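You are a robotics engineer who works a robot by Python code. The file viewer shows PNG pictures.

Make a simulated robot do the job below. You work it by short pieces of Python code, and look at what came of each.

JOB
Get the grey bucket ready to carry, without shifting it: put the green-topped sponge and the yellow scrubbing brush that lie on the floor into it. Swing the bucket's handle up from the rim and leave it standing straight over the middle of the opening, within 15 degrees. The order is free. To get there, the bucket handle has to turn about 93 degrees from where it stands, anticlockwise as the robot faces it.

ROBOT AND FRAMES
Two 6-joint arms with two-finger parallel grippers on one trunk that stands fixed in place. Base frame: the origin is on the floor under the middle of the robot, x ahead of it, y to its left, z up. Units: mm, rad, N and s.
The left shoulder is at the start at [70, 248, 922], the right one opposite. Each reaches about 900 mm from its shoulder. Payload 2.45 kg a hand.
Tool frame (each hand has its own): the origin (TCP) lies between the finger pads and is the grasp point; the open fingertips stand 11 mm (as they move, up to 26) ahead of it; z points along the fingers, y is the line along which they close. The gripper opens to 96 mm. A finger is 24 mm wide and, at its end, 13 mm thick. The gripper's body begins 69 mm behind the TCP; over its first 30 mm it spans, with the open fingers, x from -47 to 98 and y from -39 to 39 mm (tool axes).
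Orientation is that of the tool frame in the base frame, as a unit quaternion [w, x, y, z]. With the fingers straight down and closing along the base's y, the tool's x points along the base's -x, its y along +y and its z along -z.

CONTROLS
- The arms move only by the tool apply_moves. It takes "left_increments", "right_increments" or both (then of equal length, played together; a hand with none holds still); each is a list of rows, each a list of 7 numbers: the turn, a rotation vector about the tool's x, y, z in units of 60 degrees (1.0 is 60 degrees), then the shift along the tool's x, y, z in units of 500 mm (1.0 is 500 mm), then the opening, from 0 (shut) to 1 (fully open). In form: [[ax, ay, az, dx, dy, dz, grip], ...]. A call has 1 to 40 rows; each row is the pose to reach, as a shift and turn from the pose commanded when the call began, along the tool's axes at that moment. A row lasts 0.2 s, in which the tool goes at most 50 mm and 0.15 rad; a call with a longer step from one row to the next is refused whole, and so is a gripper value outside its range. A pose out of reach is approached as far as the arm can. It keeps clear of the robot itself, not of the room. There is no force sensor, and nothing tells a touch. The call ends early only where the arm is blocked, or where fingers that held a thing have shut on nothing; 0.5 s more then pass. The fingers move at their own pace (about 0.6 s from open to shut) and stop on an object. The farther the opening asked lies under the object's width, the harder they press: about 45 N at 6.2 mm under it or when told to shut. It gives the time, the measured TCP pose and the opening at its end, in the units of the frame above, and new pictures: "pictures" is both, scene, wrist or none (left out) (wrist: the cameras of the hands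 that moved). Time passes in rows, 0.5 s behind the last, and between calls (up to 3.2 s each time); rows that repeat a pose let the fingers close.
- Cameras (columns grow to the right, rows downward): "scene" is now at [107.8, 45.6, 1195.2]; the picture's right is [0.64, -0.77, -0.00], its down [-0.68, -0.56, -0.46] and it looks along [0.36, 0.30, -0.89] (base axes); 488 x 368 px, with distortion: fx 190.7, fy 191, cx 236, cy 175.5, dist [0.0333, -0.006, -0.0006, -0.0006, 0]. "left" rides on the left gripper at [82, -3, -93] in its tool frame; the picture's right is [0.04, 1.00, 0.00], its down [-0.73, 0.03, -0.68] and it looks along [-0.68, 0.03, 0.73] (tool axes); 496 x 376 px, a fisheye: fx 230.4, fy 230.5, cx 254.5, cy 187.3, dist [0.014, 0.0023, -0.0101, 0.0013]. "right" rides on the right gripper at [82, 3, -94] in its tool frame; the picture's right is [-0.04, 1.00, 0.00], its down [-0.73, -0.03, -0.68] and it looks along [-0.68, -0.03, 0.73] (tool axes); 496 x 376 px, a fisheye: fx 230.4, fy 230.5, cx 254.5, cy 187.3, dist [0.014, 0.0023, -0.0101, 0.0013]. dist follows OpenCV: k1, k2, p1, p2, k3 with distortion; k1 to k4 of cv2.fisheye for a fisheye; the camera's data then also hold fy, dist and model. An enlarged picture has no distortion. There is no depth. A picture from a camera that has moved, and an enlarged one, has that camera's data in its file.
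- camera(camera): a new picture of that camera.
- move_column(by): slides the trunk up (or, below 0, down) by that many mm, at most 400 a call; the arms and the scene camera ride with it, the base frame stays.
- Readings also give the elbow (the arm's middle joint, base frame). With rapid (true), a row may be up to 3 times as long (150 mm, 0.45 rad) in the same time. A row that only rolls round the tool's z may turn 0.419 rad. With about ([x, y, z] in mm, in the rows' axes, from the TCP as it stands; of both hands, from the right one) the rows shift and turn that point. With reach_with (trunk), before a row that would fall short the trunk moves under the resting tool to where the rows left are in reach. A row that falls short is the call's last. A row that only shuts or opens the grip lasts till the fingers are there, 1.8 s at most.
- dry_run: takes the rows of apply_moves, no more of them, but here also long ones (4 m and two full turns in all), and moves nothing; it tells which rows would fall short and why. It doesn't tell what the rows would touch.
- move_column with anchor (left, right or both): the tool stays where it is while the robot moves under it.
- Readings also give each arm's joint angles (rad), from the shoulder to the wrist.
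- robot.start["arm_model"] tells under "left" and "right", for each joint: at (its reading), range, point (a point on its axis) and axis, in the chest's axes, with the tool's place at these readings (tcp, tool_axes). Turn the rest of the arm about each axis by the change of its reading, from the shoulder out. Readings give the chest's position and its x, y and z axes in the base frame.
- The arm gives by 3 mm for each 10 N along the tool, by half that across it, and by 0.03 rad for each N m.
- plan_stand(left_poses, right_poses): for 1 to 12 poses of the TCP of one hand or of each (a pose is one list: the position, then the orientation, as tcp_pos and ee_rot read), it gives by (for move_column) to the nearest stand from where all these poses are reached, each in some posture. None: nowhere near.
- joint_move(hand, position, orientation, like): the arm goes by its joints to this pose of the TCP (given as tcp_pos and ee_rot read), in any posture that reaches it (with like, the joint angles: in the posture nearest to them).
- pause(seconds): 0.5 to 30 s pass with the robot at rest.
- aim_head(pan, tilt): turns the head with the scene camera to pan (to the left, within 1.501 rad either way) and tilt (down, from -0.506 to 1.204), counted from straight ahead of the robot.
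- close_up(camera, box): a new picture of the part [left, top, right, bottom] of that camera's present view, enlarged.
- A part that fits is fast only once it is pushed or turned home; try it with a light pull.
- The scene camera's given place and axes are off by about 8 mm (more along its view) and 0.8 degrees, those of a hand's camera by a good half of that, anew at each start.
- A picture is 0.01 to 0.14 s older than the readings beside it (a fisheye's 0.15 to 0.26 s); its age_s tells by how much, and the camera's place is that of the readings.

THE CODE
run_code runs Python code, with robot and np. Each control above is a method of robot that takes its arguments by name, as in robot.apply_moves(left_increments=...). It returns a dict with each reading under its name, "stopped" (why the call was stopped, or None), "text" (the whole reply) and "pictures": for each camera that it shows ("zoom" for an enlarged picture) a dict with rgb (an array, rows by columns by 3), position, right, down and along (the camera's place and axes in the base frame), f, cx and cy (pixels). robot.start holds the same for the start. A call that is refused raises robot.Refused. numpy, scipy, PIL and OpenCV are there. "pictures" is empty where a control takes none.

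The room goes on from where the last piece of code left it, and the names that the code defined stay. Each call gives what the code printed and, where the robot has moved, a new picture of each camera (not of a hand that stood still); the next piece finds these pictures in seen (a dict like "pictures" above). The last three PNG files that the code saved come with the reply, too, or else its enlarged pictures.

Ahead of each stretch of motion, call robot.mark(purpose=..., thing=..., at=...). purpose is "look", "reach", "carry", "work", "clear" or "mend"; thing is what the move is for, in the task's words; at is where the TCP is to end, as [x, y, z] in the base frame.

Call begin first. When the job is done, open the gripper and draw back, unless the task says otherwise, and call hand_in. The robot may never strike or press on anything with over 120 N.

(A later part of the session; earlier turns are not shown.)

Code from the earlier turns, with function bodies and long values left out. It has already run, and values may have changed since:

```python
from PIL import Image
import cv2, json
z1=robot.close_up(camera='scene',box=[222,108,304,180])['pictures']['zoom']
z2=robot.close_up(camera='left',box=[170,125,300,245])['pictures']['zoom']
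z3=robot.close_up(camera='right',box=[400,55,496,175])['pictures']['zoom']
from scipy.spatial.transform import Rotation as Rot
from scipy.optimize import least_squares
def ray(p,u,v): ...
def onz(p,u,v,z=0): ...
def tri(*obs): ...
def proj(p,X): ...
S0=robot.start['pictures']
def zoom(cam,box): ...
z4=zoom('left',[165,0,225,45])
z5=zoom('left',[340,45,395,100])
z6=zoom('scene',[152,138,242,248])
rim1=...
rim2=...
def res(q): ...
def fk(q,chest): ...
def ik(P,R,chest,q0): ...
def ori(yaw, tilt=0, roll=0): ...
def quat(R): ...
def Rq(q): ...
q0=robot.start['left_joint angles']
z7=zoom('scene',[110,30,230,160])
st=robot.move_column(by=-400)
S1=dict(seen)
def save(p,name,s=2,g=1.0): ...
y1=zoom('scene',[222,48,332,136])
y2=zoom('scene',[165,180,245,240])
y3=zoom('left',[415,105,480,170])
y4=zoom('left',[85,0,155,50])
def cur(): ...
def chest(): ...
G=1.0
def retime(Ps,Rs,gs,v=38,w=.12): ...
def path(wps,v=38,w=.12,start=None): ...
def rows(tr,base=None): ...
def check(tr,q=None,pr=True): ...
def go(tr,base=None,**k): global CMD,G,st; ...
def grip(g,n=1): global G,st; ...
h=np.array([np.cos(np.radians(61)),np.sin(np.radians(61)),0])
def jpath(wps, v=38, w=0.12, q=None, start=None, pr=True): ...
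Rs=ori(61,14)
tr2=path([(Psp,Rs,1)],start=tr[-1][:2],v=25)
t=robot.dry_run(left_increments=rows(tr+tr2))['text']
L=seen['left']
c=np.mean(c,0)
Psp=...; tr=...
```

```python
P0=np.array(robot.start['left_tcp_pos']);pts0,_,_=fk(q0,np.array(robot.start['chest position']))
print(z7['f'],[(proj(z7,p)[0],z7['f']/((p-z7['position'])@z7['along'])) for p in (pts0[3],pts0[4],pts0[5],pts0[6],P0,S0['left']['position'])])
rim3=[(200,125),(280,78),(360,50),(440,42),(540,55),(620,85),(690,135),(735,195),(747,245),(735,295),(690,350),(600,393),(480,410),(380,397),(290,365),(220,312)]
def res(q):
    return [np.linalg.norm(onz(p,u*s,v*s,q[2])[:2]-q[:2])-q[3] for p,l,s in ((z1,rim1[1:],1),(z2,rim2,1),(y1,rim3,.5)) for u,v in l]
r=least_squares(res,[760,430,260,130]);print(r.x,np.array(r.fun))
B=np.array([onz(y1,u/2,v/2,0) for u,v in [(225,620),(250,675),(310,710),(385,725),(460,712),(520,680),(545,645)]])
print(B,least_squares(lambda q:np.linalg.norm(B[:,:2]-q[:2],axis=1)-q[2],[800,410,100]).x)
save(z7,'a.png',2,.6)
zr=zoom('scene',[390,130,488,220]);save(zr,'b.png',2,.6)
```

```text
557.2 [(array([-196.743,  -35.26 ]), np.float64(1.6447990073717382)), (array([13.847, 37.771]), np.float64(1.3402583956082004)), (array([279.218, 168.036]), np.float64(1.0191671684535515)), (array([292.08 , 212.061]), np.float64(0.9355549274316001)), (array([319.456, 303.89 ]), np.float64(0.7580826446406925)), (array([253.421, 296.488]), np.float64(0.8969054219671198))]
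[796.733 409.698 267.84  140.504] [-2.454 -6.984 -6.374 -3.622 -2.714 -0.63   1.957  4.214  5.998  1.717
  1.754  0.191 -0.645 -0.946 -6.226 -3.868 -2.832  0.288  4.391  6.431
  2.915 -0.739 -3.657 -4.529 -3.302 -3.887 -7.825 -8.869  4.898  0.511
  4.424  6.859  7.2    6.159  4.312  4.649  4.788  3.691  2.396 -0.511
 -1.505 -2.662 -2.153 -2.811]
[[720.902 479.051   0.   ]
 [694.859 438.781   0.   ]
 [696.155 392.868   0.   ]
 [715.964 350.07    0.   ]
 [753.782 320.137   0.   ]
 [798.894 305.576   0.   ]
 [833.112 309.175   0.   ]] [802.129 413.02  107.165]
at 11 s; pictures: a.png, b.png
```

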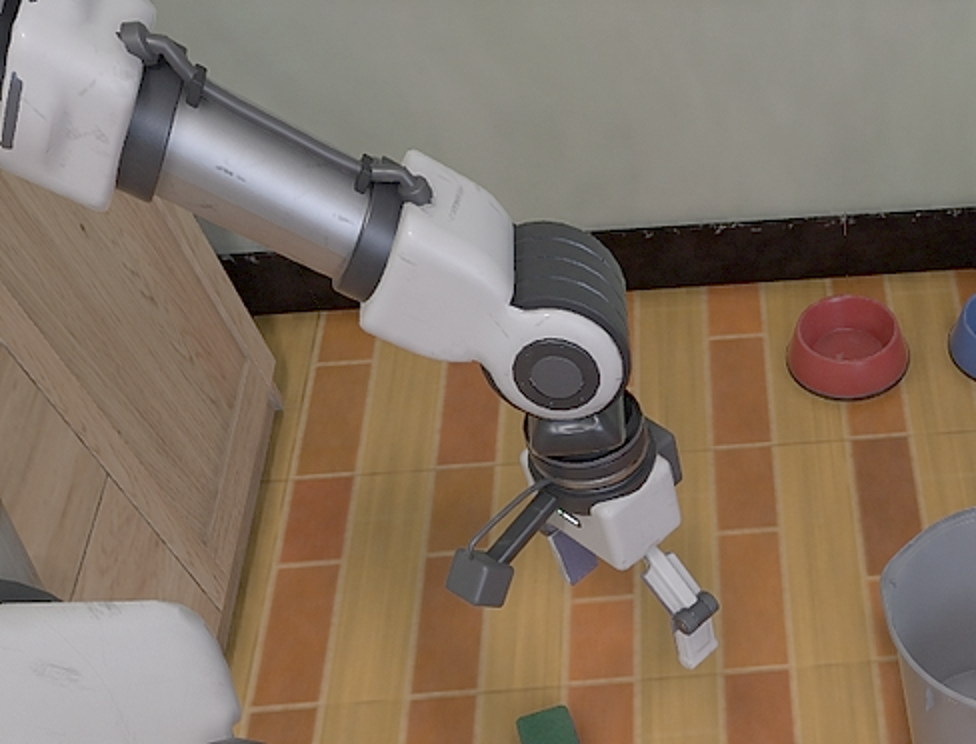

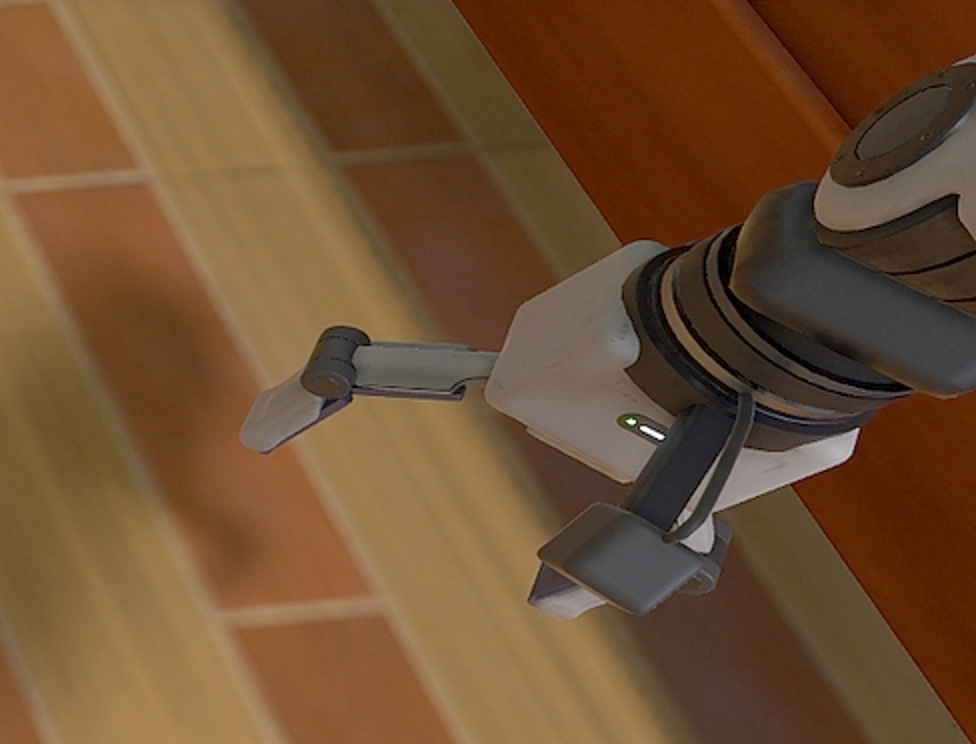

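```python
import itertools
from scipy.optimize import minimize
BC=np.array([801.,411]);BH=266.
def box(x,y,z,n=4): return np.array(list(itertools.product(np.linspace(*x,n),np.linspace(*y,n),np.linspace(*z,n))))
def handpts(w):
    return np.vstack([box((-47,35),(-42,42),(-125,-69)),box((-38,38),(-38,38),(-170,-125)),box((76,112),(-20,14),(-122,-82),3),box((40,80),(-12,12),(-150,-120),2),
      box((-12,12),(-w/2-13,w/2+13),(0,22),2),box((-14,14),(-w/2-24,w/2+24),(-40,-20),2)])
def bdist(X):
    r=np.linalg.norm(X[:,:2]-BC,axis=1);z=X[:,2];p=np.c_[r,z]
    poly=np.array([[0,6],[102,6],[128,BH-20],[136,BH],[143,BH],[143,BH-25],[108,0]])
    d=np.full(len(X),1e9)
    for a,b in zip(poly[:-1],poly[1:]):
        t=np.clip((p-a)@(b-a)/((b-a)@(b-a)),0,1);d=np.minimum(d,np.linalg.norm(p-a-t[:,None]*(b-a),axis=1))
    out=(z<BH)&(r>np.interp(z,[6,BH-20,BH],[102,128,136]))|(z<6)
    return d,out
def armpts(q):
    pts,t,R=fk(q,chest());u=pts[5]-pts[4];u/=np.linalg.norm(u)
    return np.array([pts[5]-s*u for s in np.linspace(0,280,15)])
def clear_in(P,R,q,w,load):
    X=np.vstack([handpts(w),load])@R.T+P
    d,out=bdist(X);d=np.where(out,-d,d)
    da,_=bdist(armpts(q))
    return d,da-50
Pg,Rg=cur()
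spw=box((-48,48),(-31,31),(0,37),2)@Rot.from_euler('z',61,degrees=True).as_matrix().T+[425.5,817,0]
spl=(spw-Pg)@Rg
def best(load,w,q7,m=14):
    def Q(x): return np.array([x[0],x[1],0,x[2],x[3],x[4],q7])
    def obj(x):
        _,t,R=fk(Q(x),chest());return (load@R.T+t)[:,2].mean()/100+.05*x[3]**2
    def con(x):
        _,t,R=fk(Q(x),chest());a,b=clear_in(t,R,Q(x),w,load);return (np.r_[a,b]-m)/100
    s=minimize(obj,[1.6,.216,.6,0,-.45],method='SLSQP',constraints={'type':'ineq','fun':con},bounds=[(1,2.2),(0,.5),(.4,1.5),(-.6,.6),(-1.2,-.2)])
    _,t,R=fk(Q(s.x),chest());a,b=clear_in(t,R,Q(s.x),w,load)
    print(q7,s.success,Q(s.x),t,'tilt',np.degrees(np.arccos(-R[2,2])).round(1),'low',(load@R.T+t)[:,2].min().round(),a.min().round(),b.min().round())
    return t,R,Q(s.x)
for q7 in (0,-.8,-1.2,-1.57,-2.2,-2.9): best(spl,76,q7)
```

```text
0 False [ 1.6    0.216  0.     0.6    0.    -0.45   0.   ] [815.527 409.613 188.202] tilt 31.7 low 145.0 -6.0 56.0
-0.8 False [ 1.6    0.216  0.     0.6   -0.    -0.45  -0.8  ] [815.506 409.552 188.182] tilt 31.7 low 140.0 -7.0 56.0
-1.2 True [ 1.448  0.163  0.     0.4   -0.114 -0.446 -1.2  ] [829.307 389.747 153.535] tilt 35.2 low 103.0 14.0 16.0
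-1.57 True [ 1.456  0.184  0.     0.4   -0.099 -0.585 -1.57 ] [804.53  403.455 144.641] tilt 27.8 low 86.0 14.0 24.0
-2.2 True [ 1.455  0.231  0.     0.4    0.176 -0.61  -2.2  ] [799.41  408.064 142.962] tilt 26.6 low 83.0 14.0 25.0
-2.9 True [ 1.44   0.192  0.     0.4   -0.092 -0.59  -2.9  ] [796.194 408.931 132.411] tilt 26.6 low 73.0 14.0 14.0
at 11 s; pictures: none, as the robot has not moved
```

```python
Pin,Rin,qin=best(spl,76,-1.65,16)
Pov=np.array([785,411,345.])
tr=jpath([(Pg+[0,-12,70],ori(58,14),G,None),([635,650,335],ori(32,20,50),G,None),(Pov,Rin,G,None)],w=.135)
def clearpath(tr,load,w=None,q=None):
    q=st['left_joint angles'] if q is None else q
    for p,r,g in tr:
        q,e=ik(p,r,chest(),q);X=np.vstack([handpts(w or g*96),load])@r.T+p
        print(p.round(),q,round(e,1),'hand',bdist(X)[0].min().round(),'arm',(bdist(armpts(q))[0].min()-50).round(),'minz',X[:,2].min().round())
    return q
clearpath(tr,spl)
print(robot.dry_run(left_increments=rows(tr))['text'])
```

```text
-1.65 True [ 1.458  0.189  0.     0.4   -0.049 -0.568 -1.65 ] [808.335 402.594 147.247] tilt 28.6 low 89.0 16.0 25.0
wp [422.4 800.3 102.3] [ 1.68   1.039  0.     0.909 -0.191 -0.483  0.123] 0.0
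wp [635 650 335] [ 2.182  0.719  0.     1.065 -0.549 -0.701 -0.632] 0.0
wp [785. 411. 345.] [ 2.023  0.238  0.     0.978 -0.238 -0.549 -1.57 ] 0.0
[419. 816.  43.] [ 1.264  0.922  0.     0.561  0.328 -0.6   -0.045] 0.0 hand 358.0 arm 336.0 minz 11.0
[411. 818.  66.] [ 1.417  0.97   0.     0.697  0.129 -0.552  0.026] 0.0 hand 361.0 arm 346.0 minz 33.0
[417. 803.  97.] [ 1.652  1.036  0.     0.893 -0.164 -0.486  0.119] 0.0 hand 353.0 arm 346.0 minz 64.0
[443. 793. 120.] [ 1.747  1.036  0.     0.933 -0.244 -0.486  0.117] 0.0 hand 332.0 arm 330.0 minz 87.0
[469. 782. 143.] [ 1.826  1.026  0.     0.96  -0.304 -0.498  0.091] 0.0 hand 308.0 arm 315.0 minz 109.0
[493. 770. 167.] [ 1.895  1.008  0.     0.983 -0.356 -0.517  0.048] 0.0 hand 281.0 arm 301.0 minz 132.0
[517. 756. 192.] [ 1.958  0.985  0.     1.003 -0.401 -0.541 -0.009] 0.0 hand 254.0 arm 288.0 minz 156.0
[538. 742. 216.] [ 2.014  0.956  0.     1.02  -0.44  -0.568 -0.08 ] 0.0 hand 227.0 arm 278.0 minz 181.0
[557. 727. 240.] [ 2.06   0.925  0.     1.034 -0.472 -0.596 -0.156] 0.0 hand 204.0 arm 270.0 minz 203.0
[573. 713. 261.] [ 2.098  0.891  0.     1.044 -0.497 -0.623 -0.235] 0.0 hand 184.0 arm 266.0 minz 224.0
[588. 700. 281.] [ 2.129  0.857  0.     1.052 -0.516 -0.648 -0.318] 0.0 hand 166.0 arm 263.0 minz 243.0
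[602. 686. 299.] [ 2.153  0.82   0.     1.058 -0.531 -0.67  -0.403] 0.0 hand 146.0 arm 262.0 minz 261.0
[614. 673. 315.] [ 2.17   0.783  0.     1.062 -0.542 -0.688 -0.49 ] 0.0 hand 126.0 arm 261.0 minz 276.0
[627. 659. 329.] [ 2.18   0.743  0.     1.064 -0.548 -0.699 -0.579] 0.0 hand 108.0 arm 259.0 minz 290.0
[641. 644. 339.] [ 2.182  0.702  0.     1.065 -0.548 -0.701 -0.669] 0.0 hand 91.0 arm 257.0 minz 297.0
[656. 627. 349.] [ 2.18   0.658  0.     1.063 -0.54  -0.697 -0.762] 0.0 hand 75.0 arm 254.0 minz 305.0
[672. 608. 358.] [ 2.177  0.611  0.     1.059 -0.525 -0.69  -0.858] 0.0 hand 61.0 arm 253.0 minz 312.0
[689. 587. 366.] [ 2.17   0.561  0.     1.054 -0.502 -0.68  -0.957] 0.0 hand 54.0 arm 251.0 minz 318.0
[706. 563. 372.] [ 2.159  0.51   0.     1.046 -0.472 -0.666 -1.059] 0.0 hand 56.0 arm 250.0 minz 322.0
[724. 536. 375.] [ 2.143  0.455  0.     1.036 -0.435 -0.648 -1.163] 0.0 hand 66.0 arm 247.0 minz 323.0
[742. 506. 374.] [ 2.121  0.399  0.     1.024 -0.391 -0.627 -1.269] 0.0 hand 71.0 arm 243.0 minz 320.0
[759. 474. 369.] [ 2.093  0.343  0.     1.01  -0.341 -0.602 -1.376] 0.0 hand 72.0 arm 236.0 minz 313.0
[773. 443. 359.] [ 2.06   0.289  0.     0.994 -0.29  -0.576 -1.476] 0.0 hand 75.0 arm 225.0 minz 301.0
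[781. 421. 350.] [ 2.036  0.255  0.     0.984 -0.255 -0.558 -1.54 ] 0.0 hand 83.0 arm 216.0 minz 292.0
[785. 411. 345.] [ 2.023  0.238  0.     0.978 -0.238 -0.549 -1.57 ] 0.0 hand 89.0 arm 211.0 minz 287.0
every row is in reach
at 11 s; pictures: scene
```

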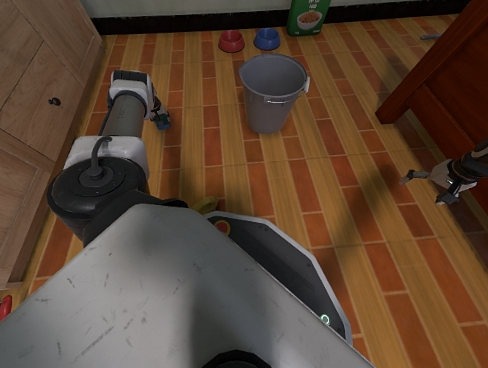

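```python
robot.mark(purpose='carry',thing='green-topped sponge',at=Pin.tolist())
go(tr)
S2=None
```

```text
stopped None t 17.0 tcp [785.6, 407.7, 337.7] aim [785. 411. 345.] width 55.4 q [2.037, 0.234, 0.0, 1.005, -0.257, -0.532, -1.546] chest [2.5, 0.6, 522.9] roterr [0.002 0.006 0.003]
at 17 s; pictures: scene, left
```

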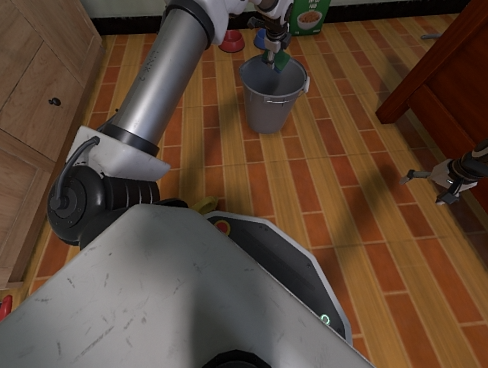

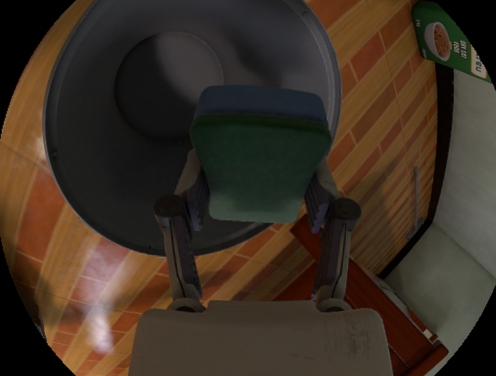

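```python
S2=dict(seen);L2=S2['left']
def circ(c,z,r,n=72): 
    a=np.linspace(0,2*np.pi,n,endpoint=False);return np.c_[c[0]+r*np.cos(a),c[1]+r*np.sin(a),np.full(n,z)]
def overlay(p,sets,name,s=2,g=.6):
    a=cv2.resize((255*(p['rgb']/255.)**g).astype(np.uint8),None,fx=s,fy=s,interpolation=cv2.INTER_CUBIC)
    for X,col in zip(sets,[(255,0,0),(0,255,0),(0,255,255),(255,0,255)]):
        X=np.atleast_2d(X);X=X[(X-p['position'])@p['along']>1]
        if len(X)==0: continue
        for u,v in proj(p,X): 
            if abs(u)<3000 and abs(v)<3000: cv2.circle(a,(int((u+.5)*s),int((v+.5)*s)),2,col,-1)
    Image.fromarray(a).save(name)
rim4=[(93,2),(65,43),(48,85),(43,125),(47,160),(63,197),(90,227),(125,248),(160,256),(215,252),(245,241),(270,226),(335,135),(341,100),(338,65),(325,30),(303,1)]
def res(q):
    return [np.linalg.norm(onz(p,u*s,v*s,q[2])[:2]-q[:2])-q[3] for p,l,s in ((z2,rim2,1),(L2,rim4,1)) for u,v in l]
r=least_squares(res,[760,430,260,130]);print(r.x,np.array(r.fun))
overlay(L2,[circ(r.x,r.x[2],r.x[3]),circ(r.x,6,102)],'a.png')
```

```text
[790.114 408.1   270.231 135.186] [-4.242 -3.01  -2.513  0.576  5.041  7.753  5.18   6.74   4.691  4.352
  5.136  3.031 -3.04  -5.692 -1.639 -4.123 -3.871 -3.164 -1.892 -0.931
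 -0.416  1.196  1.521  3.476  4.156  3.793 -1.484 -3.069 -4.816 -5.992
 -6.749]
at 17 s; pictures: a.png
```

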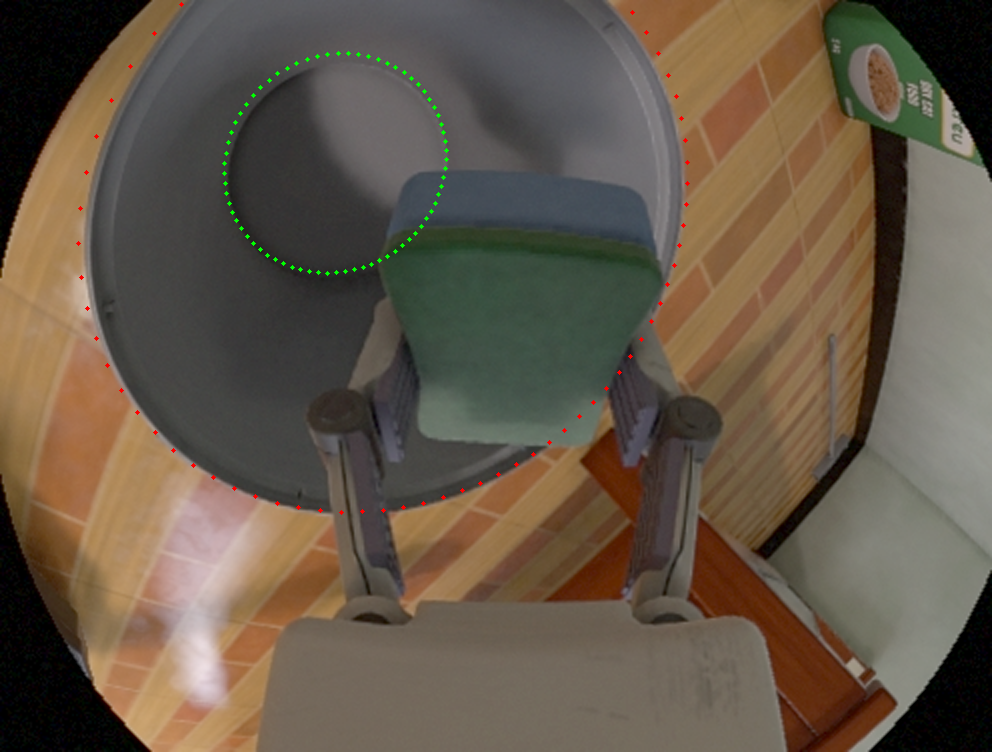

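```python
rr=robot.camera(camera='left');L2b=rr['pictures']['left'];print(rr['text'],L2['position'],L2b['position'],L2['along'],L2b['along'],np.abs(L2['rgb'].astype(int)-L2b['rgb']).mean())
RES=2.5;gx,gy=np.meshgrid(np.arange(100,1500,RES),np.arange(-700,1400,RES));GX=np.c_[gx.ravel(),gy.ravel(),0*gx.ravel()]
def rect(p):
    D=GX-p['position'];ca=(D@p['along'])/np.linalg.norm(D,axis=1)
    uv=np.full((len(GX),2),-10.,np.float32);ok=ca>.4;uv[ok]=proj(p,GX[ok])
    uv=uv.reshape(gx.shape+(2,))
    im=cv2.remap(p['rgb'],uv[...,0],uv[...,1],cv2.INTER_LINEAR).astype(np.float32)
    m=(im[...,0]>1.5*im[...,2])&(im[...,0]>im[...,1])&(im[...,1]>18)&((np.linalg.norm(D[:,:2],axis=1)<1.7*p['position'][2]).reshape(gx.shape))
    g=np.log(im[...,1]+10);g=cv2.GaussianBlur(g,(0,0),1.3)-cv2.GaussianBlur(g,(0,0),8)
    return g,m
def match(A,B,hw=22,sr=12):
    (ga,ma),(gb,mb)=A,B
    m=cv2.erode((ma&mb).astype(np.uint8),np.ones((2*hw+13,2*hw+13),np.uint8),borderValue=0);m[:hw+sr+1]=0;m[-hw-sr-1:]=0;m[:,:hw+sr+1]=0;m[:,-hw-sr-1:]=0
    c=cv2.goodFeaturesToTrack(ga,60,.15,20,mask=m,blockSize=15);out=[]
    if c is None: return out
    for x,y in c[:,0].astype(int):
        r=cv2.matchTemplate(gb[y-hw-sr:y+hw+sr+1,x-hw-sr:x+hw+sr+1],ga[y-hw:y+hw+1,x-hw:x+hw+1],cv2.TM_CCOEFF_NORMED)
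        j,i=np.unravel_index(r.argmax(),r.shape)
        if r.max()<.88 or min(i,j)==0 or max(i,j)==2*sr: continue
        n=r[j-1:j+2,i-1:i+2];gr=np.array([n[1,2]-n[1,0],n[2,1]-n[0,1]])/2;hx=(n[2,2]+n[0,0]-n[0,2]-n[2,0])/4
        H=np.array([[n[1,2]+n[1,0]-2*n[1,1],hx],[hx,n[2,1]+n[0,1]-2*n[1,1]]])
        if np.linalg.eigvalsh(H).max()>-.008: continue
        d=-np.linalg.solve(H,gr)
        a=np.array([gx[y,x],gy[y,x],0]);out.append((a,a+RES*np.array([i-sr+d[0],j-sr+d[1],0])))
    return out
V=[('left',S0['left']),('left',S1['left']),('left',L),('left',L2b),('scene',S0['scene']),('scene',S1['scene']),('right',S0['right']),('right',S1['right'])]
RV=[rect(p) for _,p in V];M=[]
for i in range(len(V)):
    for j in range(i+1,len(V)):
        m=match(RV[i],RV[j])
        if m: M.append((i,j,np.array(m)));print(i,j,len(m),np.median([b-a for a,b in m],0))
CI={'left':0,'scene':1,'right':2}
def corr(p,cam,x=None):
    x=CAL if x is None else x
    e=x[6*CI[cam]:6*CI[cam]+6];A=np.array([p['right'],p['down'],p['along']]).T
    B=A@Rot.from_rotvec(e[3:]).as_matrix();o=dict(p);o.update(position=p['position']+A@e[:3],right=B[:,0],down=B[:,1],along=B[:,2]);return o
def refloor(p,cam,X,x):
    c=corr(p,cam,x);A=np.array([p['right'],p['down'],p['along']]);B=np.array([c['right'],c['down'],c['along']])
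    d=(X-p['position'])@A.T@B;return c['position']-d*(c['position'][2]/d[:,2:3])
SIG=np.r_[[3]*3,[.005]*3,[6]*3,[.009]*3,[3]*3,[.005]*3]
def fres(x): return np.concatenate([(refloor(V[i][1],V[i][0],m[:,0],x)-refloor(V[j][1],V[j][0],m[:,1],x))[:,:2].ravel() for i,j,m in M]+[x/SIG])
s=least_squares(fres,np.zeros(18),x_scale=SIG,loss='soft_l1');CAL=s.x;print(CAL.reshape(3,6)*[1,1,1,57.3,57.3,57.3],np.median(np.abs(s.fun)),np.std(s.fun))
```

```text
taken [730.9 476.2 428.2] [730.9 476.2 428.2] [ 0.424 -0.572 -0.703] [ 0.424 -0.572 -0.703] 6.888642830587966
0 1 5 [-0.69   2.256  0.   ]
0 3 2 [ -8.247 -11.835   0.   ]
0 4 34 [-5.761 -0.579  0.   ]
0 5 23 [-4.275 -4.131  0.   ]
0 6 9 [-15.813 -12.443   0.   ]
0 7 6 [-15.551 -12.425   0.   ]
1 4 5 [-2.865  1.236  0.   ]
1 5 4 [-2.062  2.617  0.   ]
1 6 1 [ -8.198 -14.223   0.   ]
3 4 1 [18.321 10.109  0.   ]
4 5 34 [ 3.301 -0.939  0.   ]
4 6 18 [-8.455 -8.828  0.   ]
4 7 6 [-6.008 -3.199  0.   ]
5 6 14 [-12.106  -6.407   0.   ]
5 7 7 [-9.284 -1.089  0.   ]
6 7 8 [2.491 3.612 0.   ]
[[-1.013 -3.719 -1.489  0.103 -0.301  0.475]
 [ 1.505 -0.142 18.326 -0.213 -0.024 -0.028]
 [ 6.544 -2.491  8.42  -0.066  0.539  0.083]] 0.42458168449295464 0.7588387523566804
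at 17 s; pictures: none, as the robot has not moved
```

```python
cl=lambda p:corr(p,'left');cs=lambda p:corr(p,'scene');cr=lambda p:corr(p,'right')
def res(q):
    return [np.linalg.norm(onz(p,u*s,v*s,q[2])[:2]-q[:2])-q[3] for p,l,s in ((cl(z2),rim2,1),(cl(L2b),rim4,1),(cs(z1),rim1[1:],1),(cs(y1),rim3,.5)) for u,v in l]
r=least_squares(res,[760,430,260,130],loss='soft_l1');print(r.x,np.array(r.fun).round(1))
print('pivot',tri((cs(z1),212,252),(cs(y1),200,221),(cl(z2),153,200),(cr(z3),375,326)))
print('grip near',tri((cs(z1),353,209),(cs(y1),366,180),(cr(z3),239,427)))
print('grip far',tri((cs(z1),364,155),(cs(y1),376,126),(cr(z3),233,457)))
overlay(cl(L2b),[circ(r.x,r.x[2],r.x[3]),circ(r.x,6,102)],'a.png')
overlay(cs(y1),[circ(r.x,r.x[2],r.x[3]),circ(r.x,0,105)],'b.png')
overlay(cl(z2),[circ(r.x,r.x[2],r.x[3]),circ(r.x,0,105)],'c.png')
```

```text
[791.207 405.196 261.259 138.809] [-3.1 -2.7 -3.4 -1.4  2.   3.9  0.6  2.7  1.4  2.6  4.5  3.7 -1.6 -4.2
  4.   0.7  0.1  0.   0.5  0.3 -0.4  0.1 -0.5  0.8  1.6  1.7  0.8  0.7
  0.1 -0.1 -0.3 -0.5 -4.9 -4.7 -2.7 -2.6 -1.5  0.3  1.8  3.1 -1.3 -0.9
 -1.8 -1.6 -0.7  3.4 -3.2 -1.2  0.1 -0.2 -1.  -1.9 -0.2  1.1  1.2  1.4
  0.1  0.4 -0.1  0.7 -0.1]
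pivot (array([660.236, 345.544, 245.695]), [2.6, 2.2, 3.1, 2.4])
grip near (array([813.16 , 255.747, 239.923]), [1.3, 1.5, 2.3])
grip far (array([880.611, 285.755, 244.976]), [1.3, 0.9, 0.6])
at 17 s; pictures: a.png, b.png, c.png
```

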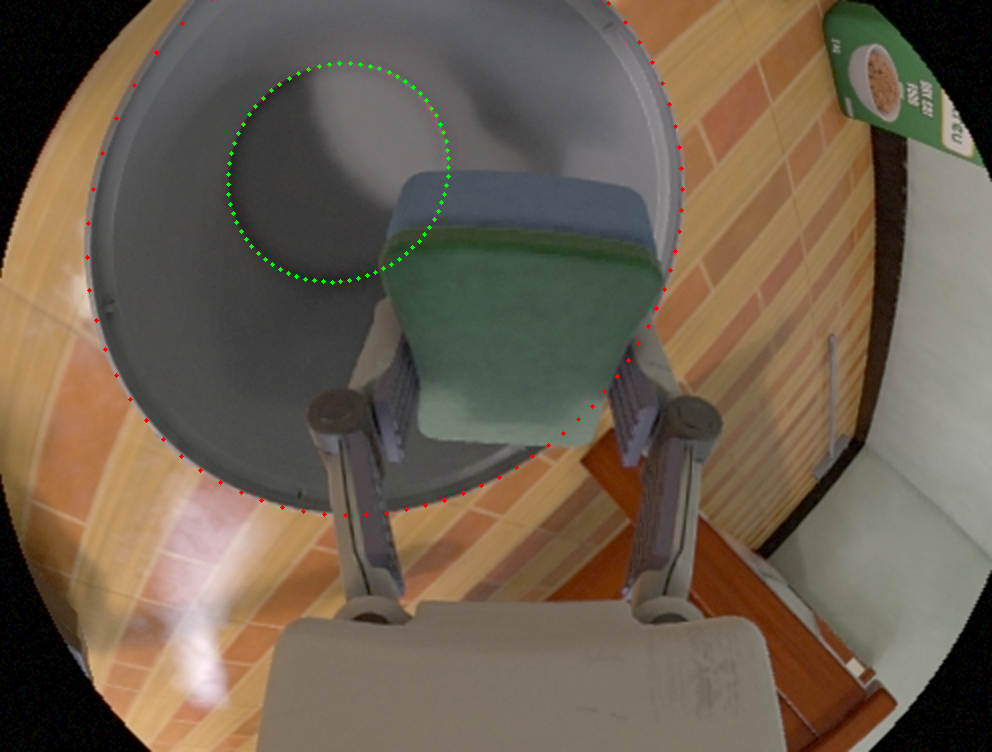

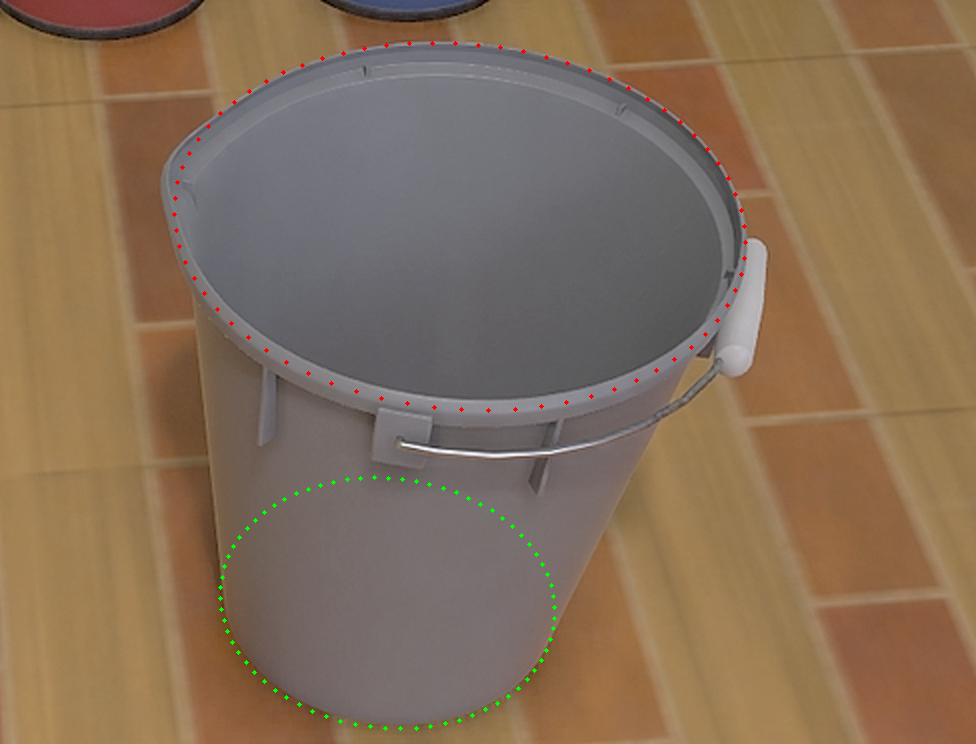

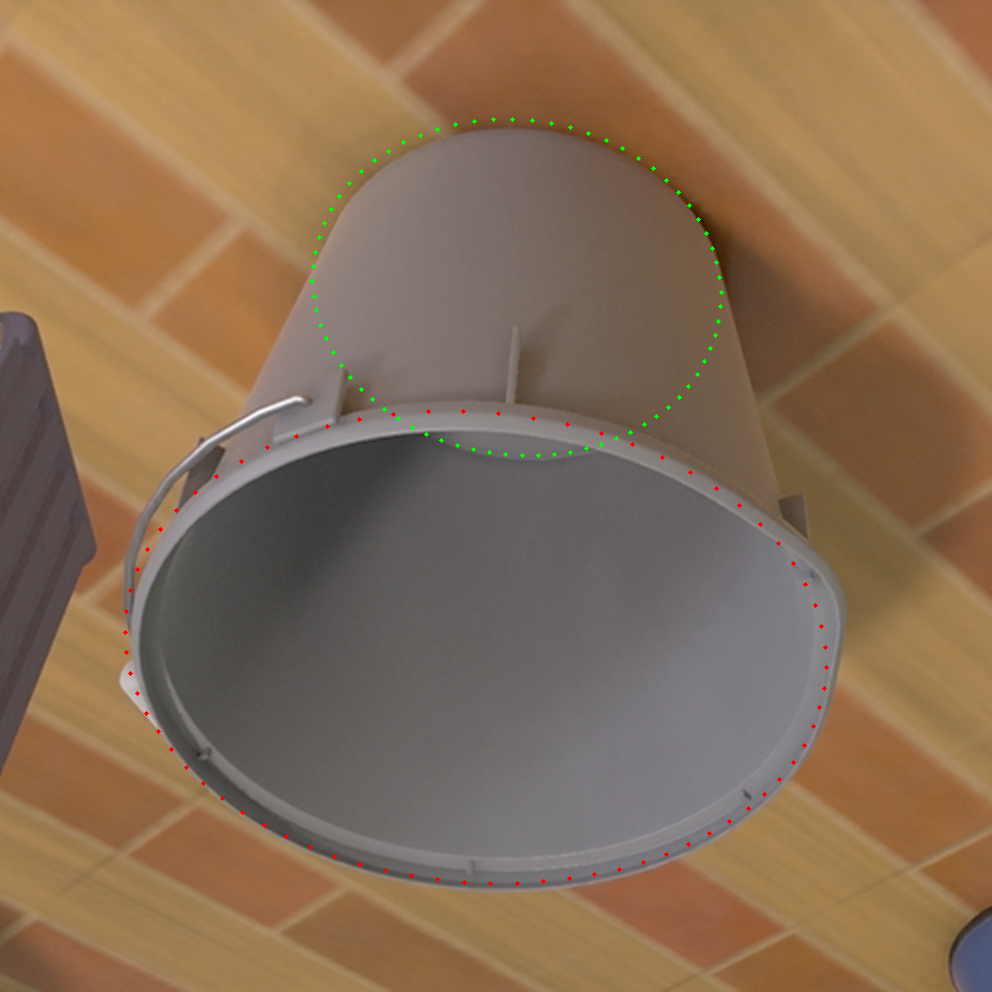

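```python
BC=np.array([792.,406]);BH=266.
def bdist(X):
    r=np.linalg.norm(X[:,:2]-BC,axis=1);z=X[:,2];p=np.c_[r,z]
    poly=np.array([[0,6],[99,6],[125,BH-16],[133,BH],[139,BH],[139,BH-14],[129,BH-16],[103,0]])
    d=np.full(len(X),1e9)
    for a,b in zip(poly[:-1],poly[1:]):
        t=np.clip((p-a)@(b-a)/((b-a)@(b-a)),0,1);d=np.minimum(d,np.linalg.norm(p-a-t[:,None]*(b-a),axis=1))
    out=(z<BH)&(r>np.interp(z,[6,BH-16,BH],[99,125,133]))|(z<6)
    return d,out
Pin,Rin,qin=best(spl,76,-1.65,15)
tr=path([(Pin+[-5,0,90],Rin,G),(Pin,Rin,G)],v=32)
clearpath(tr,spl)
print(robot.dry_run(left_increments=rows(tr))['text'])
```

```text
-1.65 True [ 1.451  0.181  0.     0.4   -0.092 -0.618 -1.65 ] [797.55  399.962 137.974] tilt 25.6 low 79.0 15.0 24.0
[786. 407. 328.] [ 1.991  0.228  0.     0.964 -0.24  -0.542 -1.558] 0.0 hand 82.0 arm 197.0 minz 270.0
[787. 405. 309.] [ 1.951  0.222  0.     0.941 -0.234 -0.535 -1.562] 0.0 hand 71.0 arm 179.0 minz 251.0
[789. 402. 281.] [ 1.887  0.212  0.     0.896 -0.222 -0.531 -1.571] 0.0 hand 62.0 arm 152.0 minz 222.0
[791. 400. 252.] [ 1.817  0.204  0.     0.836 -0.207 -0.535 -1.584] 0.0 hand 50.0 arm 126.0 minz 193.0
[793. 400. 224.] [ 1.741  0.197  0.     0.761 -0.187 -0.545 -1.6  ] 0.0 hand 38.0 arm 100.0 minz 165.0
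[794. 400. 195.] [ 1.663  0.192  0.     0.684 -0.162 -0.545 -1.613] 0.0 hand 27.0 arm 74.0 minz 136.0
[796. 400. 167.] [ 1.572  0.187  0.     0.576 -0.131 -0.562 -1.629] 0.0 hand 17.0 arm 48.0 minz 107.0
[797. 400. 148.] [ 1.498  0.183  0.     0.473 -0.107 -0.591 -1.642] 0.0 hand 16.0 arm 32.0 minz 88.0
[798. 400. 138.] [ 1.451  0.181  0.     0.4   -0.092 -0.618 -1.65 ] 0.0 hand 15.0 arm 24.0 minz 79.0
every row is in reach
at 17 s; pictures: scene
```

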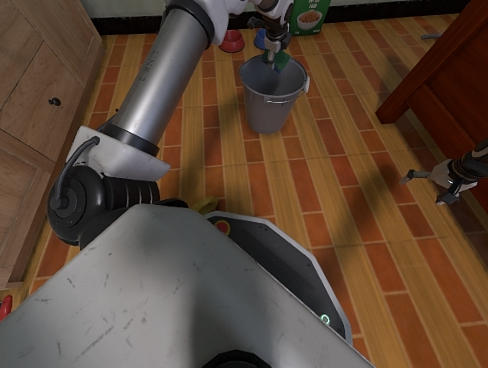

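```python
robot.mark(purpose='carry',thing='green-topped sponge',at=Pin.tolist())
go(tr)
w1=zoom('scene',[222,48,332,136]);overlay(cs(w1),[circ(r.x,r.x[2],r.x[3]),circ(r.x,0,105)],'b.png')
```

```text
stopped None t 19.9 tcp [799.0, 402.4, 139.9] aim [797.55  399.962 137.974] width 55.4 q [1.492, 0.187, 0.0, 0.461, -0.103, -0.592, -1.646] chest [2.5, 0.6, 522.9] roterr [-0.     0.001  0.003]
at 20 s; pictures: scene, left, b.png
```

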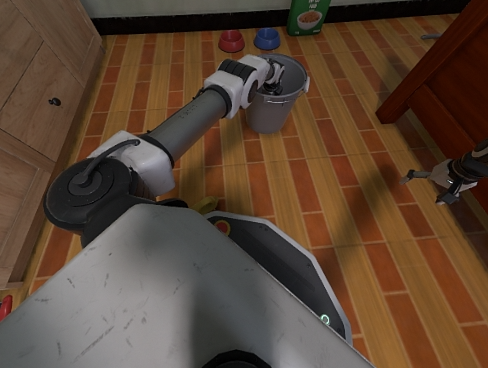

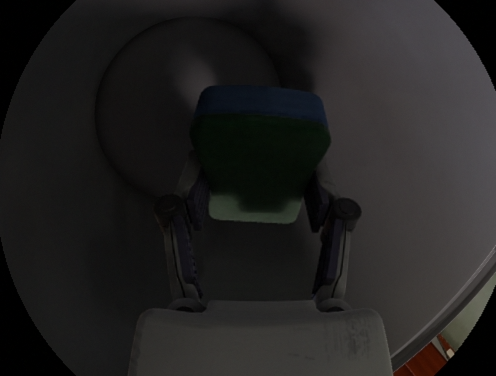

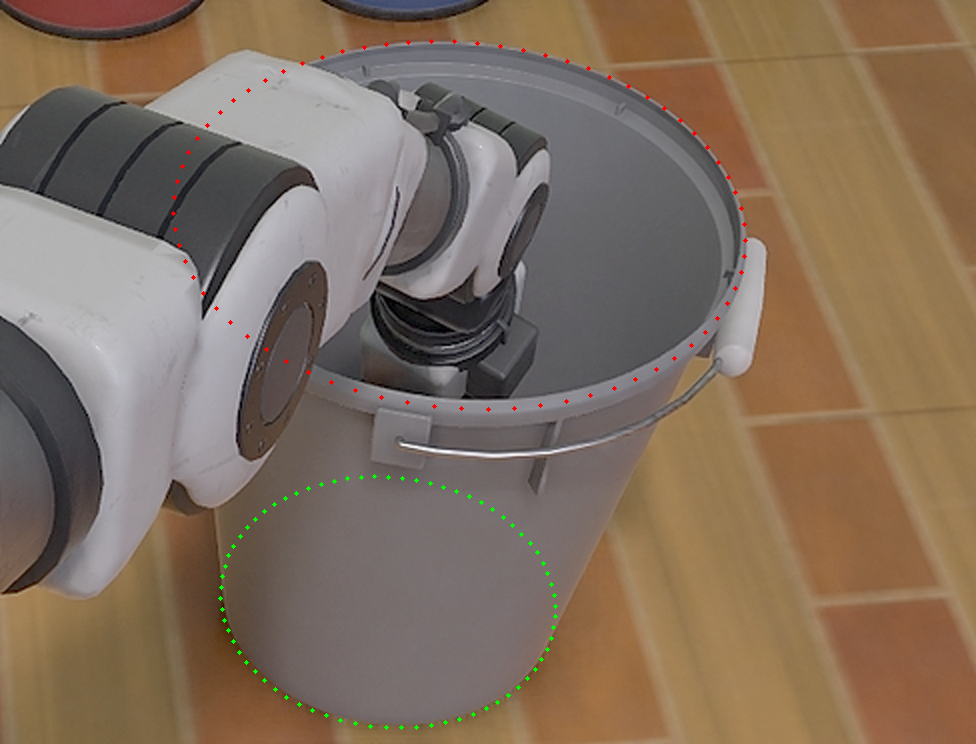

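```python
obs=[(cs(y2),u/2,v/2) for u,v in [(295,353),(380,294),(450,246),(388,388),(460,339),(530,292)]]+[(cl(z4),u,v) for u,v in [(190,0),(192,40),(270,0),(270,60)]]+[(cl(y4),u/1.5,v/1.5) for u,v in [(57,0),(270,0)]]
def res(x):
    c=np.array([220,x[0],x[1]]);a=np.array([np.cos(x[2]),np.sin(x[2]),0]);o=[]
    for p,u,v in obs:
        O,d=ray(p,u,v);n=np.cross(a,d);o.append(abs((O-c)@n)/np.linalg.norm(n)-x[3])
    return o
s=least_squares(res,[310,70,-.2,14]);print(s.x,np.degrees(s.x[2]),np.array(s.fun))
print('tip',tri((cl(z4),264,214),(cs(y2),319,105),(cl(y4),458/1.5,462/1.5)))
print('base corner',tri((cs(S0['scene']),255,243),(cs(S1['scene']),265,220)),tri((cs(S0['scene']),283,265),(cs(S1['scene']),313,256)))
print('base corner',tri((cs(S0['scene']),255,243),(cs(S1['scene']),265,220),(cl(S0['left']),105,26)))
for z in (150,200):print('base',[onz(cs(y2),u/2,v/2,z) for u,v in [(450,435),(620,381),(975,435)]])
save(z6,'a.png',2,.6);save(S0['left'],'b.png',2,.6);save(S1['scene'],'c.png',2,.7)
```

```text
[307.973  68.575  -0.229  12.948] -13.098574281581717 [-0.095  0.174  0.245 -0.206  0.08   0.532  0.555 -0.135  0.052  0.708
 -0.827 -1.082]
tip (array([286.516, 295.808,  27.032]), [0.7, 1.6, 1.5])
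base corner (array([271.121,  69.973, 246.929]), [3.8, 3.8]) (array([288.19 , -89.118, 191.791]), [2.5, 2.5])
base corner (array([287.427,  76.384, 143.087]), [8.5, 12.9, 16.0])
base [array([177.956, 250.784, 150.   ]), array([218.88, 225.02, 150.  ]), array([269.448, 139.582, 150.   ])]
base [array([172.88 , 234.794, 200.   ]), array([210.555, 211.075, 200.   ]), array([257.11 , 132.419, 200.   ])]
at 20 s; pictures: a.png, b.png, c.png
```

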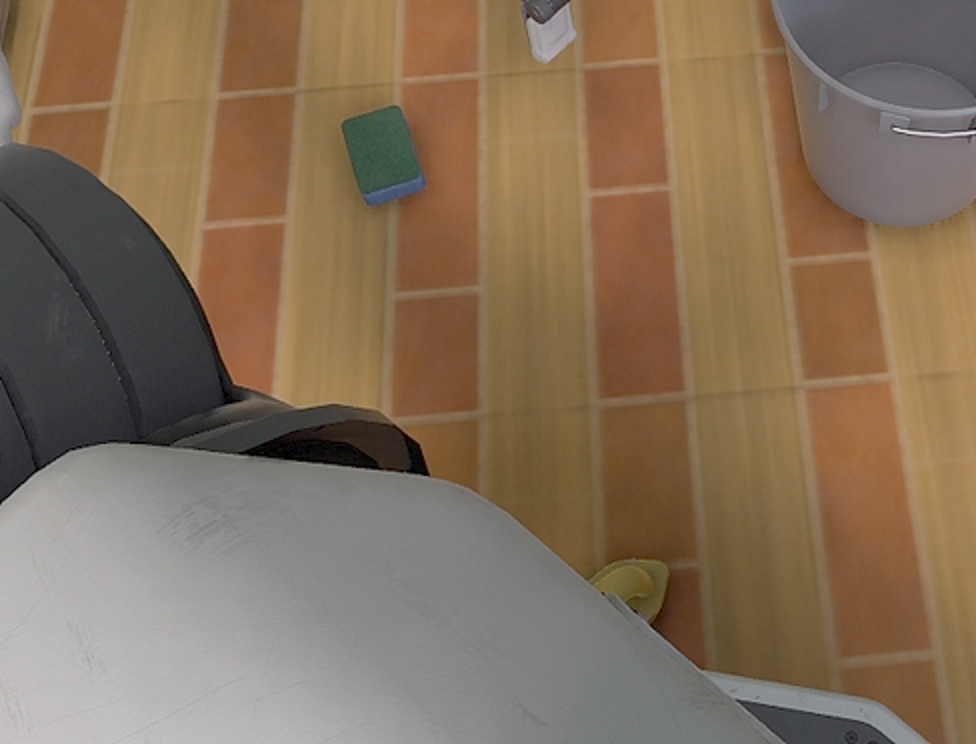

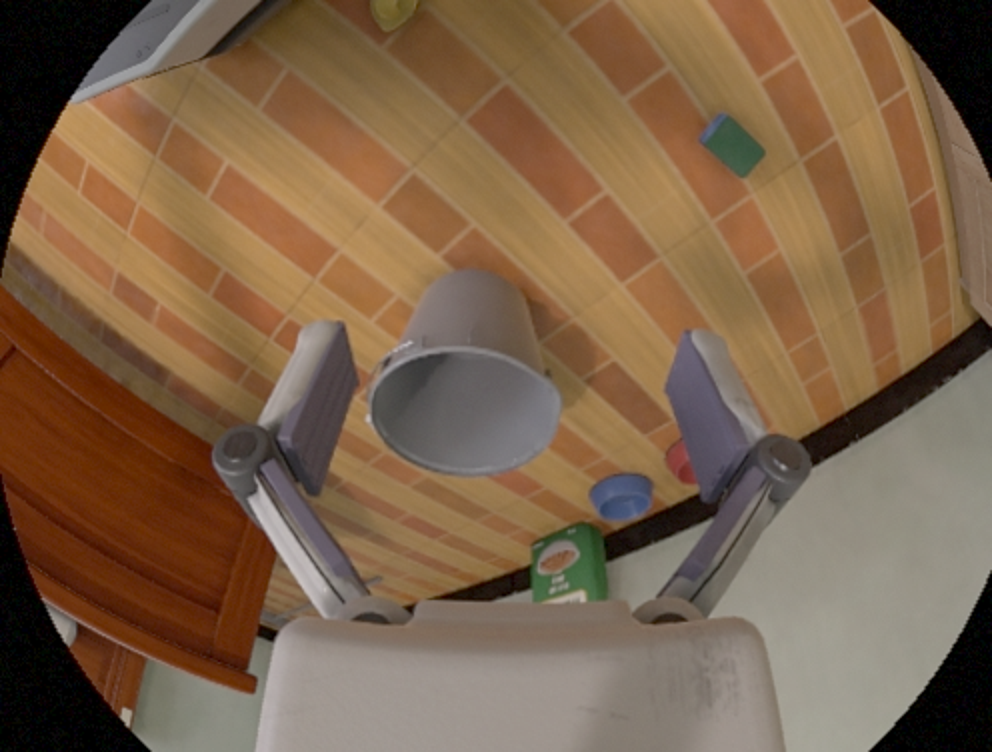

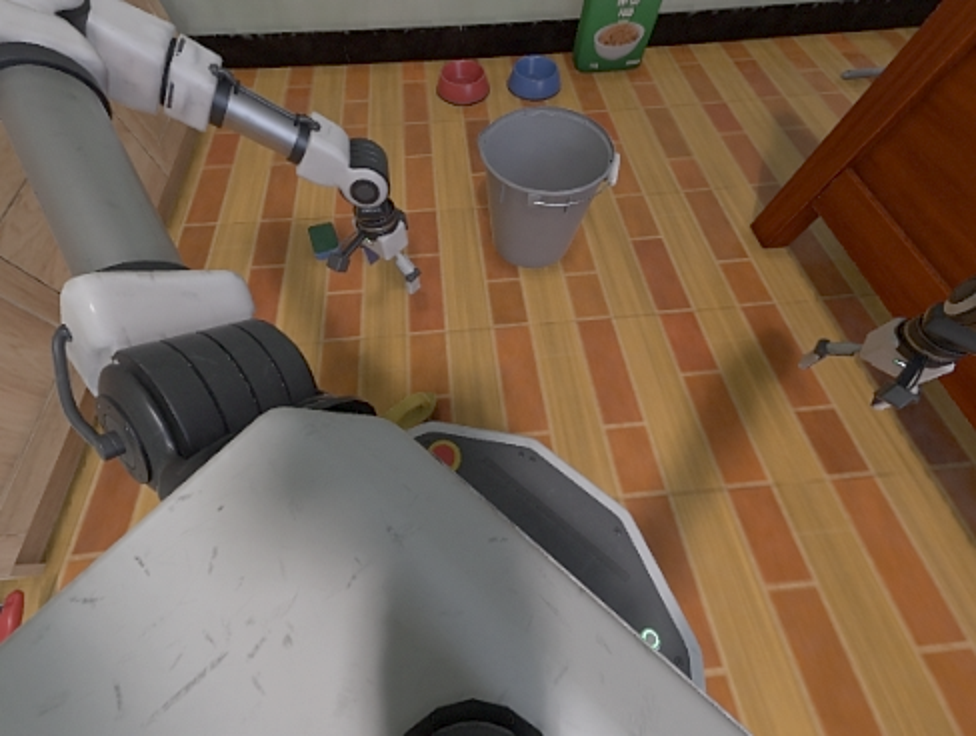

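```python
hb=np.array([np.cos(np.radians(-13)),np.sin(np.radians(-13)),0])
Pb=np.array([220,308,66.])-14*hb;Rb=ori(-13,-10)
Ppre=Pb+np.array([10,0,75])
gop=72/96
Pc,Rc=cur()
G0=G;G=gop
trA=path([(Pc+[-5,0,90],Rc,gop),([765,398,315],Rc,gop)],v=36)
qA=clearpath(trA,spl[:0])
trB=jpath([([600,372,300],ori(12,15,58),.7,None),(Ppre,Rb,.62,[1.7,.35,0,2.35,-.1,.5,-.4])],q=qA,start=trA[-1][:2])
clearpath(trB+[(Pb,Rb,.62)],spl[:0],q=qA)
G=G0
print(len(trA+trB),robot.dry_run(left_increments=rows(trA+trB+[(Pb,Rb,.62)]))['text'])
```

```text
[799. 402. 150.] [ 1.485  0.186  0.     0.434 -0.099 -0.619 -1.648] 0.0 hand 15.0 arm 36.0 minz 108.0
[798. 402. 170.] [ 1.564  0.189  0.     0.544 -0.125 -0.587 -1.635] 0.0 hand 17.0 arm 53.0 minz 128.0
[797. 402. 200.] [ 1.662  0.195  0.     0.663 -0.157 -0.566 -1.618] 0.0 hand 28.0 arm 79.0 minz 159.0
[794. 402. 230.] [ 1.748  0.2    0.     0.753 -0.186 -0.561 -1.603] 0.0 hand 43.0 arm 107.0 minz 189.0
[788. 402. 260.] [ 1.836  0.205  0.     0.849 -0.22  -0.553 -1.583] 0.0 hand 51.0 arm 134.0 minz 218.0
[778. 400. 288.] [ 1.929  0.211  0.     0.959 -0.261 -0.538 -1.553] 0.0 hand 54.0 arm 160.0 minz 246.0
[769. 399. 306.] [ 1.989  0.216  0.     1.029 -0.291 -0.529 -1.531] 0.0 hand 55.0 arm 177.0 minz 264.0
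[765. 398. 315.] [ 2.019  0.218  0.     1.063 -0.306 -0.526 -1.52 ] 0.0 hand 57.0 arm 186.0 minz 273.0
wp [600 372 300] [ 2.313  0.327  0.     1.741 -0.634 -0.345 -0.497] 0.0
wp [216.359 311.149 141.   ] [ 1.882  0.43   0.     2.513  0.491  0.521 -1.037] 12.38
[759. 400. 318.] [ 2.038  0.223  0.     1.092 -0.331 -0.523 -1.462] 0.0 hand 56.0 arm 189.0 minz 277.0
[748. 404. 323.] [ 2.073  0.232  0.     1.149 -0.378 -0.517 -1.349] 0.0 hand 53.0 arm 195.0 minz 282.0
[730. 407. 329.] [ 2.124  0.246  0.     1.233 -0.441 -0.504 -1.183] 0.0 hand 41.0 arm 202.0 minz 289.0
[712. 407. 333.] [ 2.171  0.26   0.     1.317 -0.496 -0.487 -1.02 ] 0.0 hand 32.0 arm 207.0 minz 294.0
[692. 405. 334.] [ 2.216  0.274  0.     1.405 -0.544 -0.466 -0.862] 0.0 hand 29.0 arm 212.0 minz 295.0
[669. 399. 332.] [ 2.258  0.29   0.     1.501 -0.585 -0.438 -0.707] 0.0 hand 31.0 arm 214.0 minz 294.0
[639. 389. 322.] [ 2.296  0.308  0.     1.615 -0.619 -0.399 -0.565] 0.0 hand 47.0 arm 214.0 minz 285.0
[608. 376. 305.] [ 2.313  0.323  0.     1.717 -0.633 -0.356 -0.5  ] 0.0 hand 31.0 arm 210.0 minz 271.0
[579. 362. 286.] [ 2.312  0.336  0.     1.802 -0.629 -0.314 -0.498] 0.0 hand 31.0 arm 204.0 minz 255.0
[549. 347. 268.] [ 2.307  0.347  0.     1.884 -0.606 -0.266 -0.499] 0.0 hand 62.0 arm 203.0 minz 240.0
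[520. 331. 252.] [ 2.296  0.359  0.     1.963 -0.566 -0.211 -0.505] 0.0 hand 92.0 arm 205.0 minz 226.0
[490. 314. 236.] [ 2.279  0.37   0.     2.041 -0.508 -0.148 -0.517] 0.0 hand 124.0 arm 210.0 minz 212.0
[459. 299. 221.] [ 2.254  0.381  0.     2.119 -0.429 -0.076 -0.538] 0.0 hand 155.0 arm 220.0 minz 194.0
[427. 285. 206.] [ 2.22   0.391  0.     2.195 -0.326  0.006 -0.572] 0.0 hand 183.0 arm 235.0 minz 176.0
[394. 276. 191.] [ 2.174  0.401  0.     2.27  -0.2    0.098 -0.623] 0.0 hand 214.0 arm 253.0 minz 159.0
[360. 274. 175.] [ 2.12   0.41   0.     2.339 -0.057  0.195 -0.692] 0.0 hand 246.0 arm 275.0 minz 144.0
[326. 278. 160.] [ 2.06   0.418  0.     2.397  0.09   0.288 -0.772] 0.0 hand 275.0 arm 296.0 minz 130.0
[292. 287. 148.] [ 2.     0.423  0.     2.444  0.231  0.373 -0.858] 0.0 hand 303.0 arm 309.0 minz 120.0
[257. 299. 140.] [ 1.94   0.427  0.     2.482  0.365  0.45  -0.947] 0.0 hand 329.0 arm 315.0 minz 113.0
[234. 308. 136.] [ 1.901  0.429  0.     2.503  0.45   0.498 -1.007] 0.0 hand 346.0 arm 315.0 minz 111.0
[223. 313. 135.] [ 1.882  0.43   0.     2.513  0.491  0.521 -1.037] 0.0 hand 354.0 arm 314.0 minz 110.0
[206. 311.  66.] [ 1.624  0.338  0.     2.401  0.186  0.636 -0.705] 0.0 hand 379.0 arm 256.0 minz 42.0
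29 left hand would fall short: row 22, 23, 24, 25, 28, 29, 30 (row 22: the arm can't take that pose from this posture; short by 6.0 mm and 0.017 rad; another posture of the arm reaches the last pose; with reach_with the robot looks for a place from which the rows are in reach)
at 20 s; pictures: scene
```

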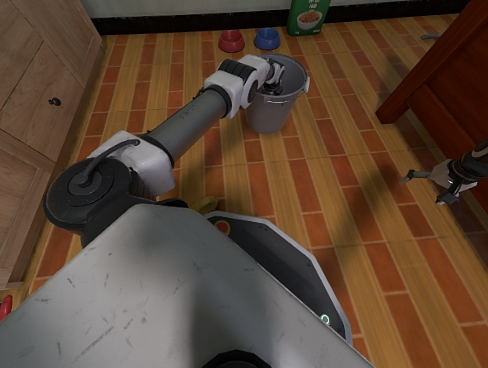

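```python
Rb=ori(-13,-16);Ppre=Pb+45*hb+[0,0,50]
qpre,e=ik(Ppre,Rb,chest(),[1.7,.35,0,2.35,-.1,.5,-.4]);print(qpre,e,ik(Pb,Rb,chest(),qpre))
G0=G;G=gop
tr=path([(Pc+[-5,0,90],Rc,gop),([760,398,312],Rc,gop),([680,385,335],ori(12,21,85),.7),([560,365,305],ori(12,14,65),.62)],v=38)
qA=clearpath(tr,spl[:0]);G=G0
for t in np.linspace(0,1,8): print(fk(qA+(qpre-qA)*t,chest())[1].round())
tr=[(Pc,Rc,gop)]*2+tr
t=robot.dry_run(left_increments=rows(tr))['text'];print(t)
if 'every row' in t:
    robot.mark(purpose='clear',thing='green-topped sponge',at=[560,365,305]);go(tr)
```

```text
[ 1.857  0.238  0.     2.38   0.608  0.328 -1.005] 2.3369181076639994e-12 (array([ 1.647,  0.287,  0.   ,  2.352,  0.342,  0.482, -0.796]), np.float64(5.525630037555345e-13))
[799. 402. 152.] [ 1.494  0.186  0.     0.448 -0.102 -0.614 -1.646] 0.0 hand 15.0 arm 38.0 minz 110.0
[798. 402. 176.] [ 1.585  0.191  0.     0.571 -0.132 -0.581 -1.631] 0.0 hand 18.0 arm 58.0 minz 135.0
[796. 402. 212.] [ 1.698  0.197  0.     0.702 -0.169 -0.563 -1.612] 0.0 hand 36.0 arm 91.0 minz 171.0
[791. 402. 248.] [ 1.801  0.203  0.     0.81  -0.205 -0.558 -1.592] 0.0 hand 49.0 arm 124.0 minz 207.0
[780. 401. 283.] [ 1.913  0.211  0.     0.94  -0.254 -0.54  -1.559] 0.0 hand 53.0 arm 155.0 minz 241.0
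[760. 398. 312.] [ 2.03   0.221  0.     1.097 -0.322 -0.504 -1.503] 0.0 hand 52.0 arm 183.0 minz 271.0
[732. 394. 325.] [ 2.119  0.241  0.     1.234 -0.336 -0.485 -1.393] 0.0 hand 41.0 arm 199.0 minz 286.0
[698. 388. 334.] [ 2.212  0.268  0.     1.397 -0.377 -0.444 -1.261] 0.0 hand 30.0 arm 212.0 minz 296.0
[663. 382. 334.] [ 2.283  0.291  0.     1.54  -0.453 -0.41  -1.088] 0.0 hand 42.0 arm 220.0 minz 298.0
[627. 376. 329.] [ 2.336  0.31   0.     1.669 -0.565 -0.384 -0.876] 0.0 hand 56.0 arm 226.0 minz 294.0
[593. 371. 320.] [ 2.371  0.332  0.     1.786 -0.692 -0.355 -0.655] 0.0 hand 47.0 arm 229.0 minz 286.0
[571. 367. 310.] [ 2.384  0.348  0.     1.858 -0.793 -0.333 -0.496] 0.0 hand 51.0 arm 230.0 minz 278.0
[560. 365. 305.] [ 2.388  0.356  0.     1.891 -0.849 -0.322 -0.413] 0.0 hand 57.0 arm 231.0 minz 273.0
[560. 365. 305.]
[524. 332. 260.]
[486. 307. 222.]
[447. 290. 189.]
[405. 281. 161.]
[359. 281. 138.]
[307. 288. 122.]
[250. 301. 116.]
every row is in reach
stopped None t 24.4 tcp [558.7, 366.6, 303.5] aim [560. 365. 305.] width 59.0 q [2.409, 0.365, 0.0, 1.913, -0.899, -0.318, -0.377] chest [2.2, 0.6, 523.0] roterr [-0.    -0.003 -0.007]
at 24 s; pictures: scene, left
```

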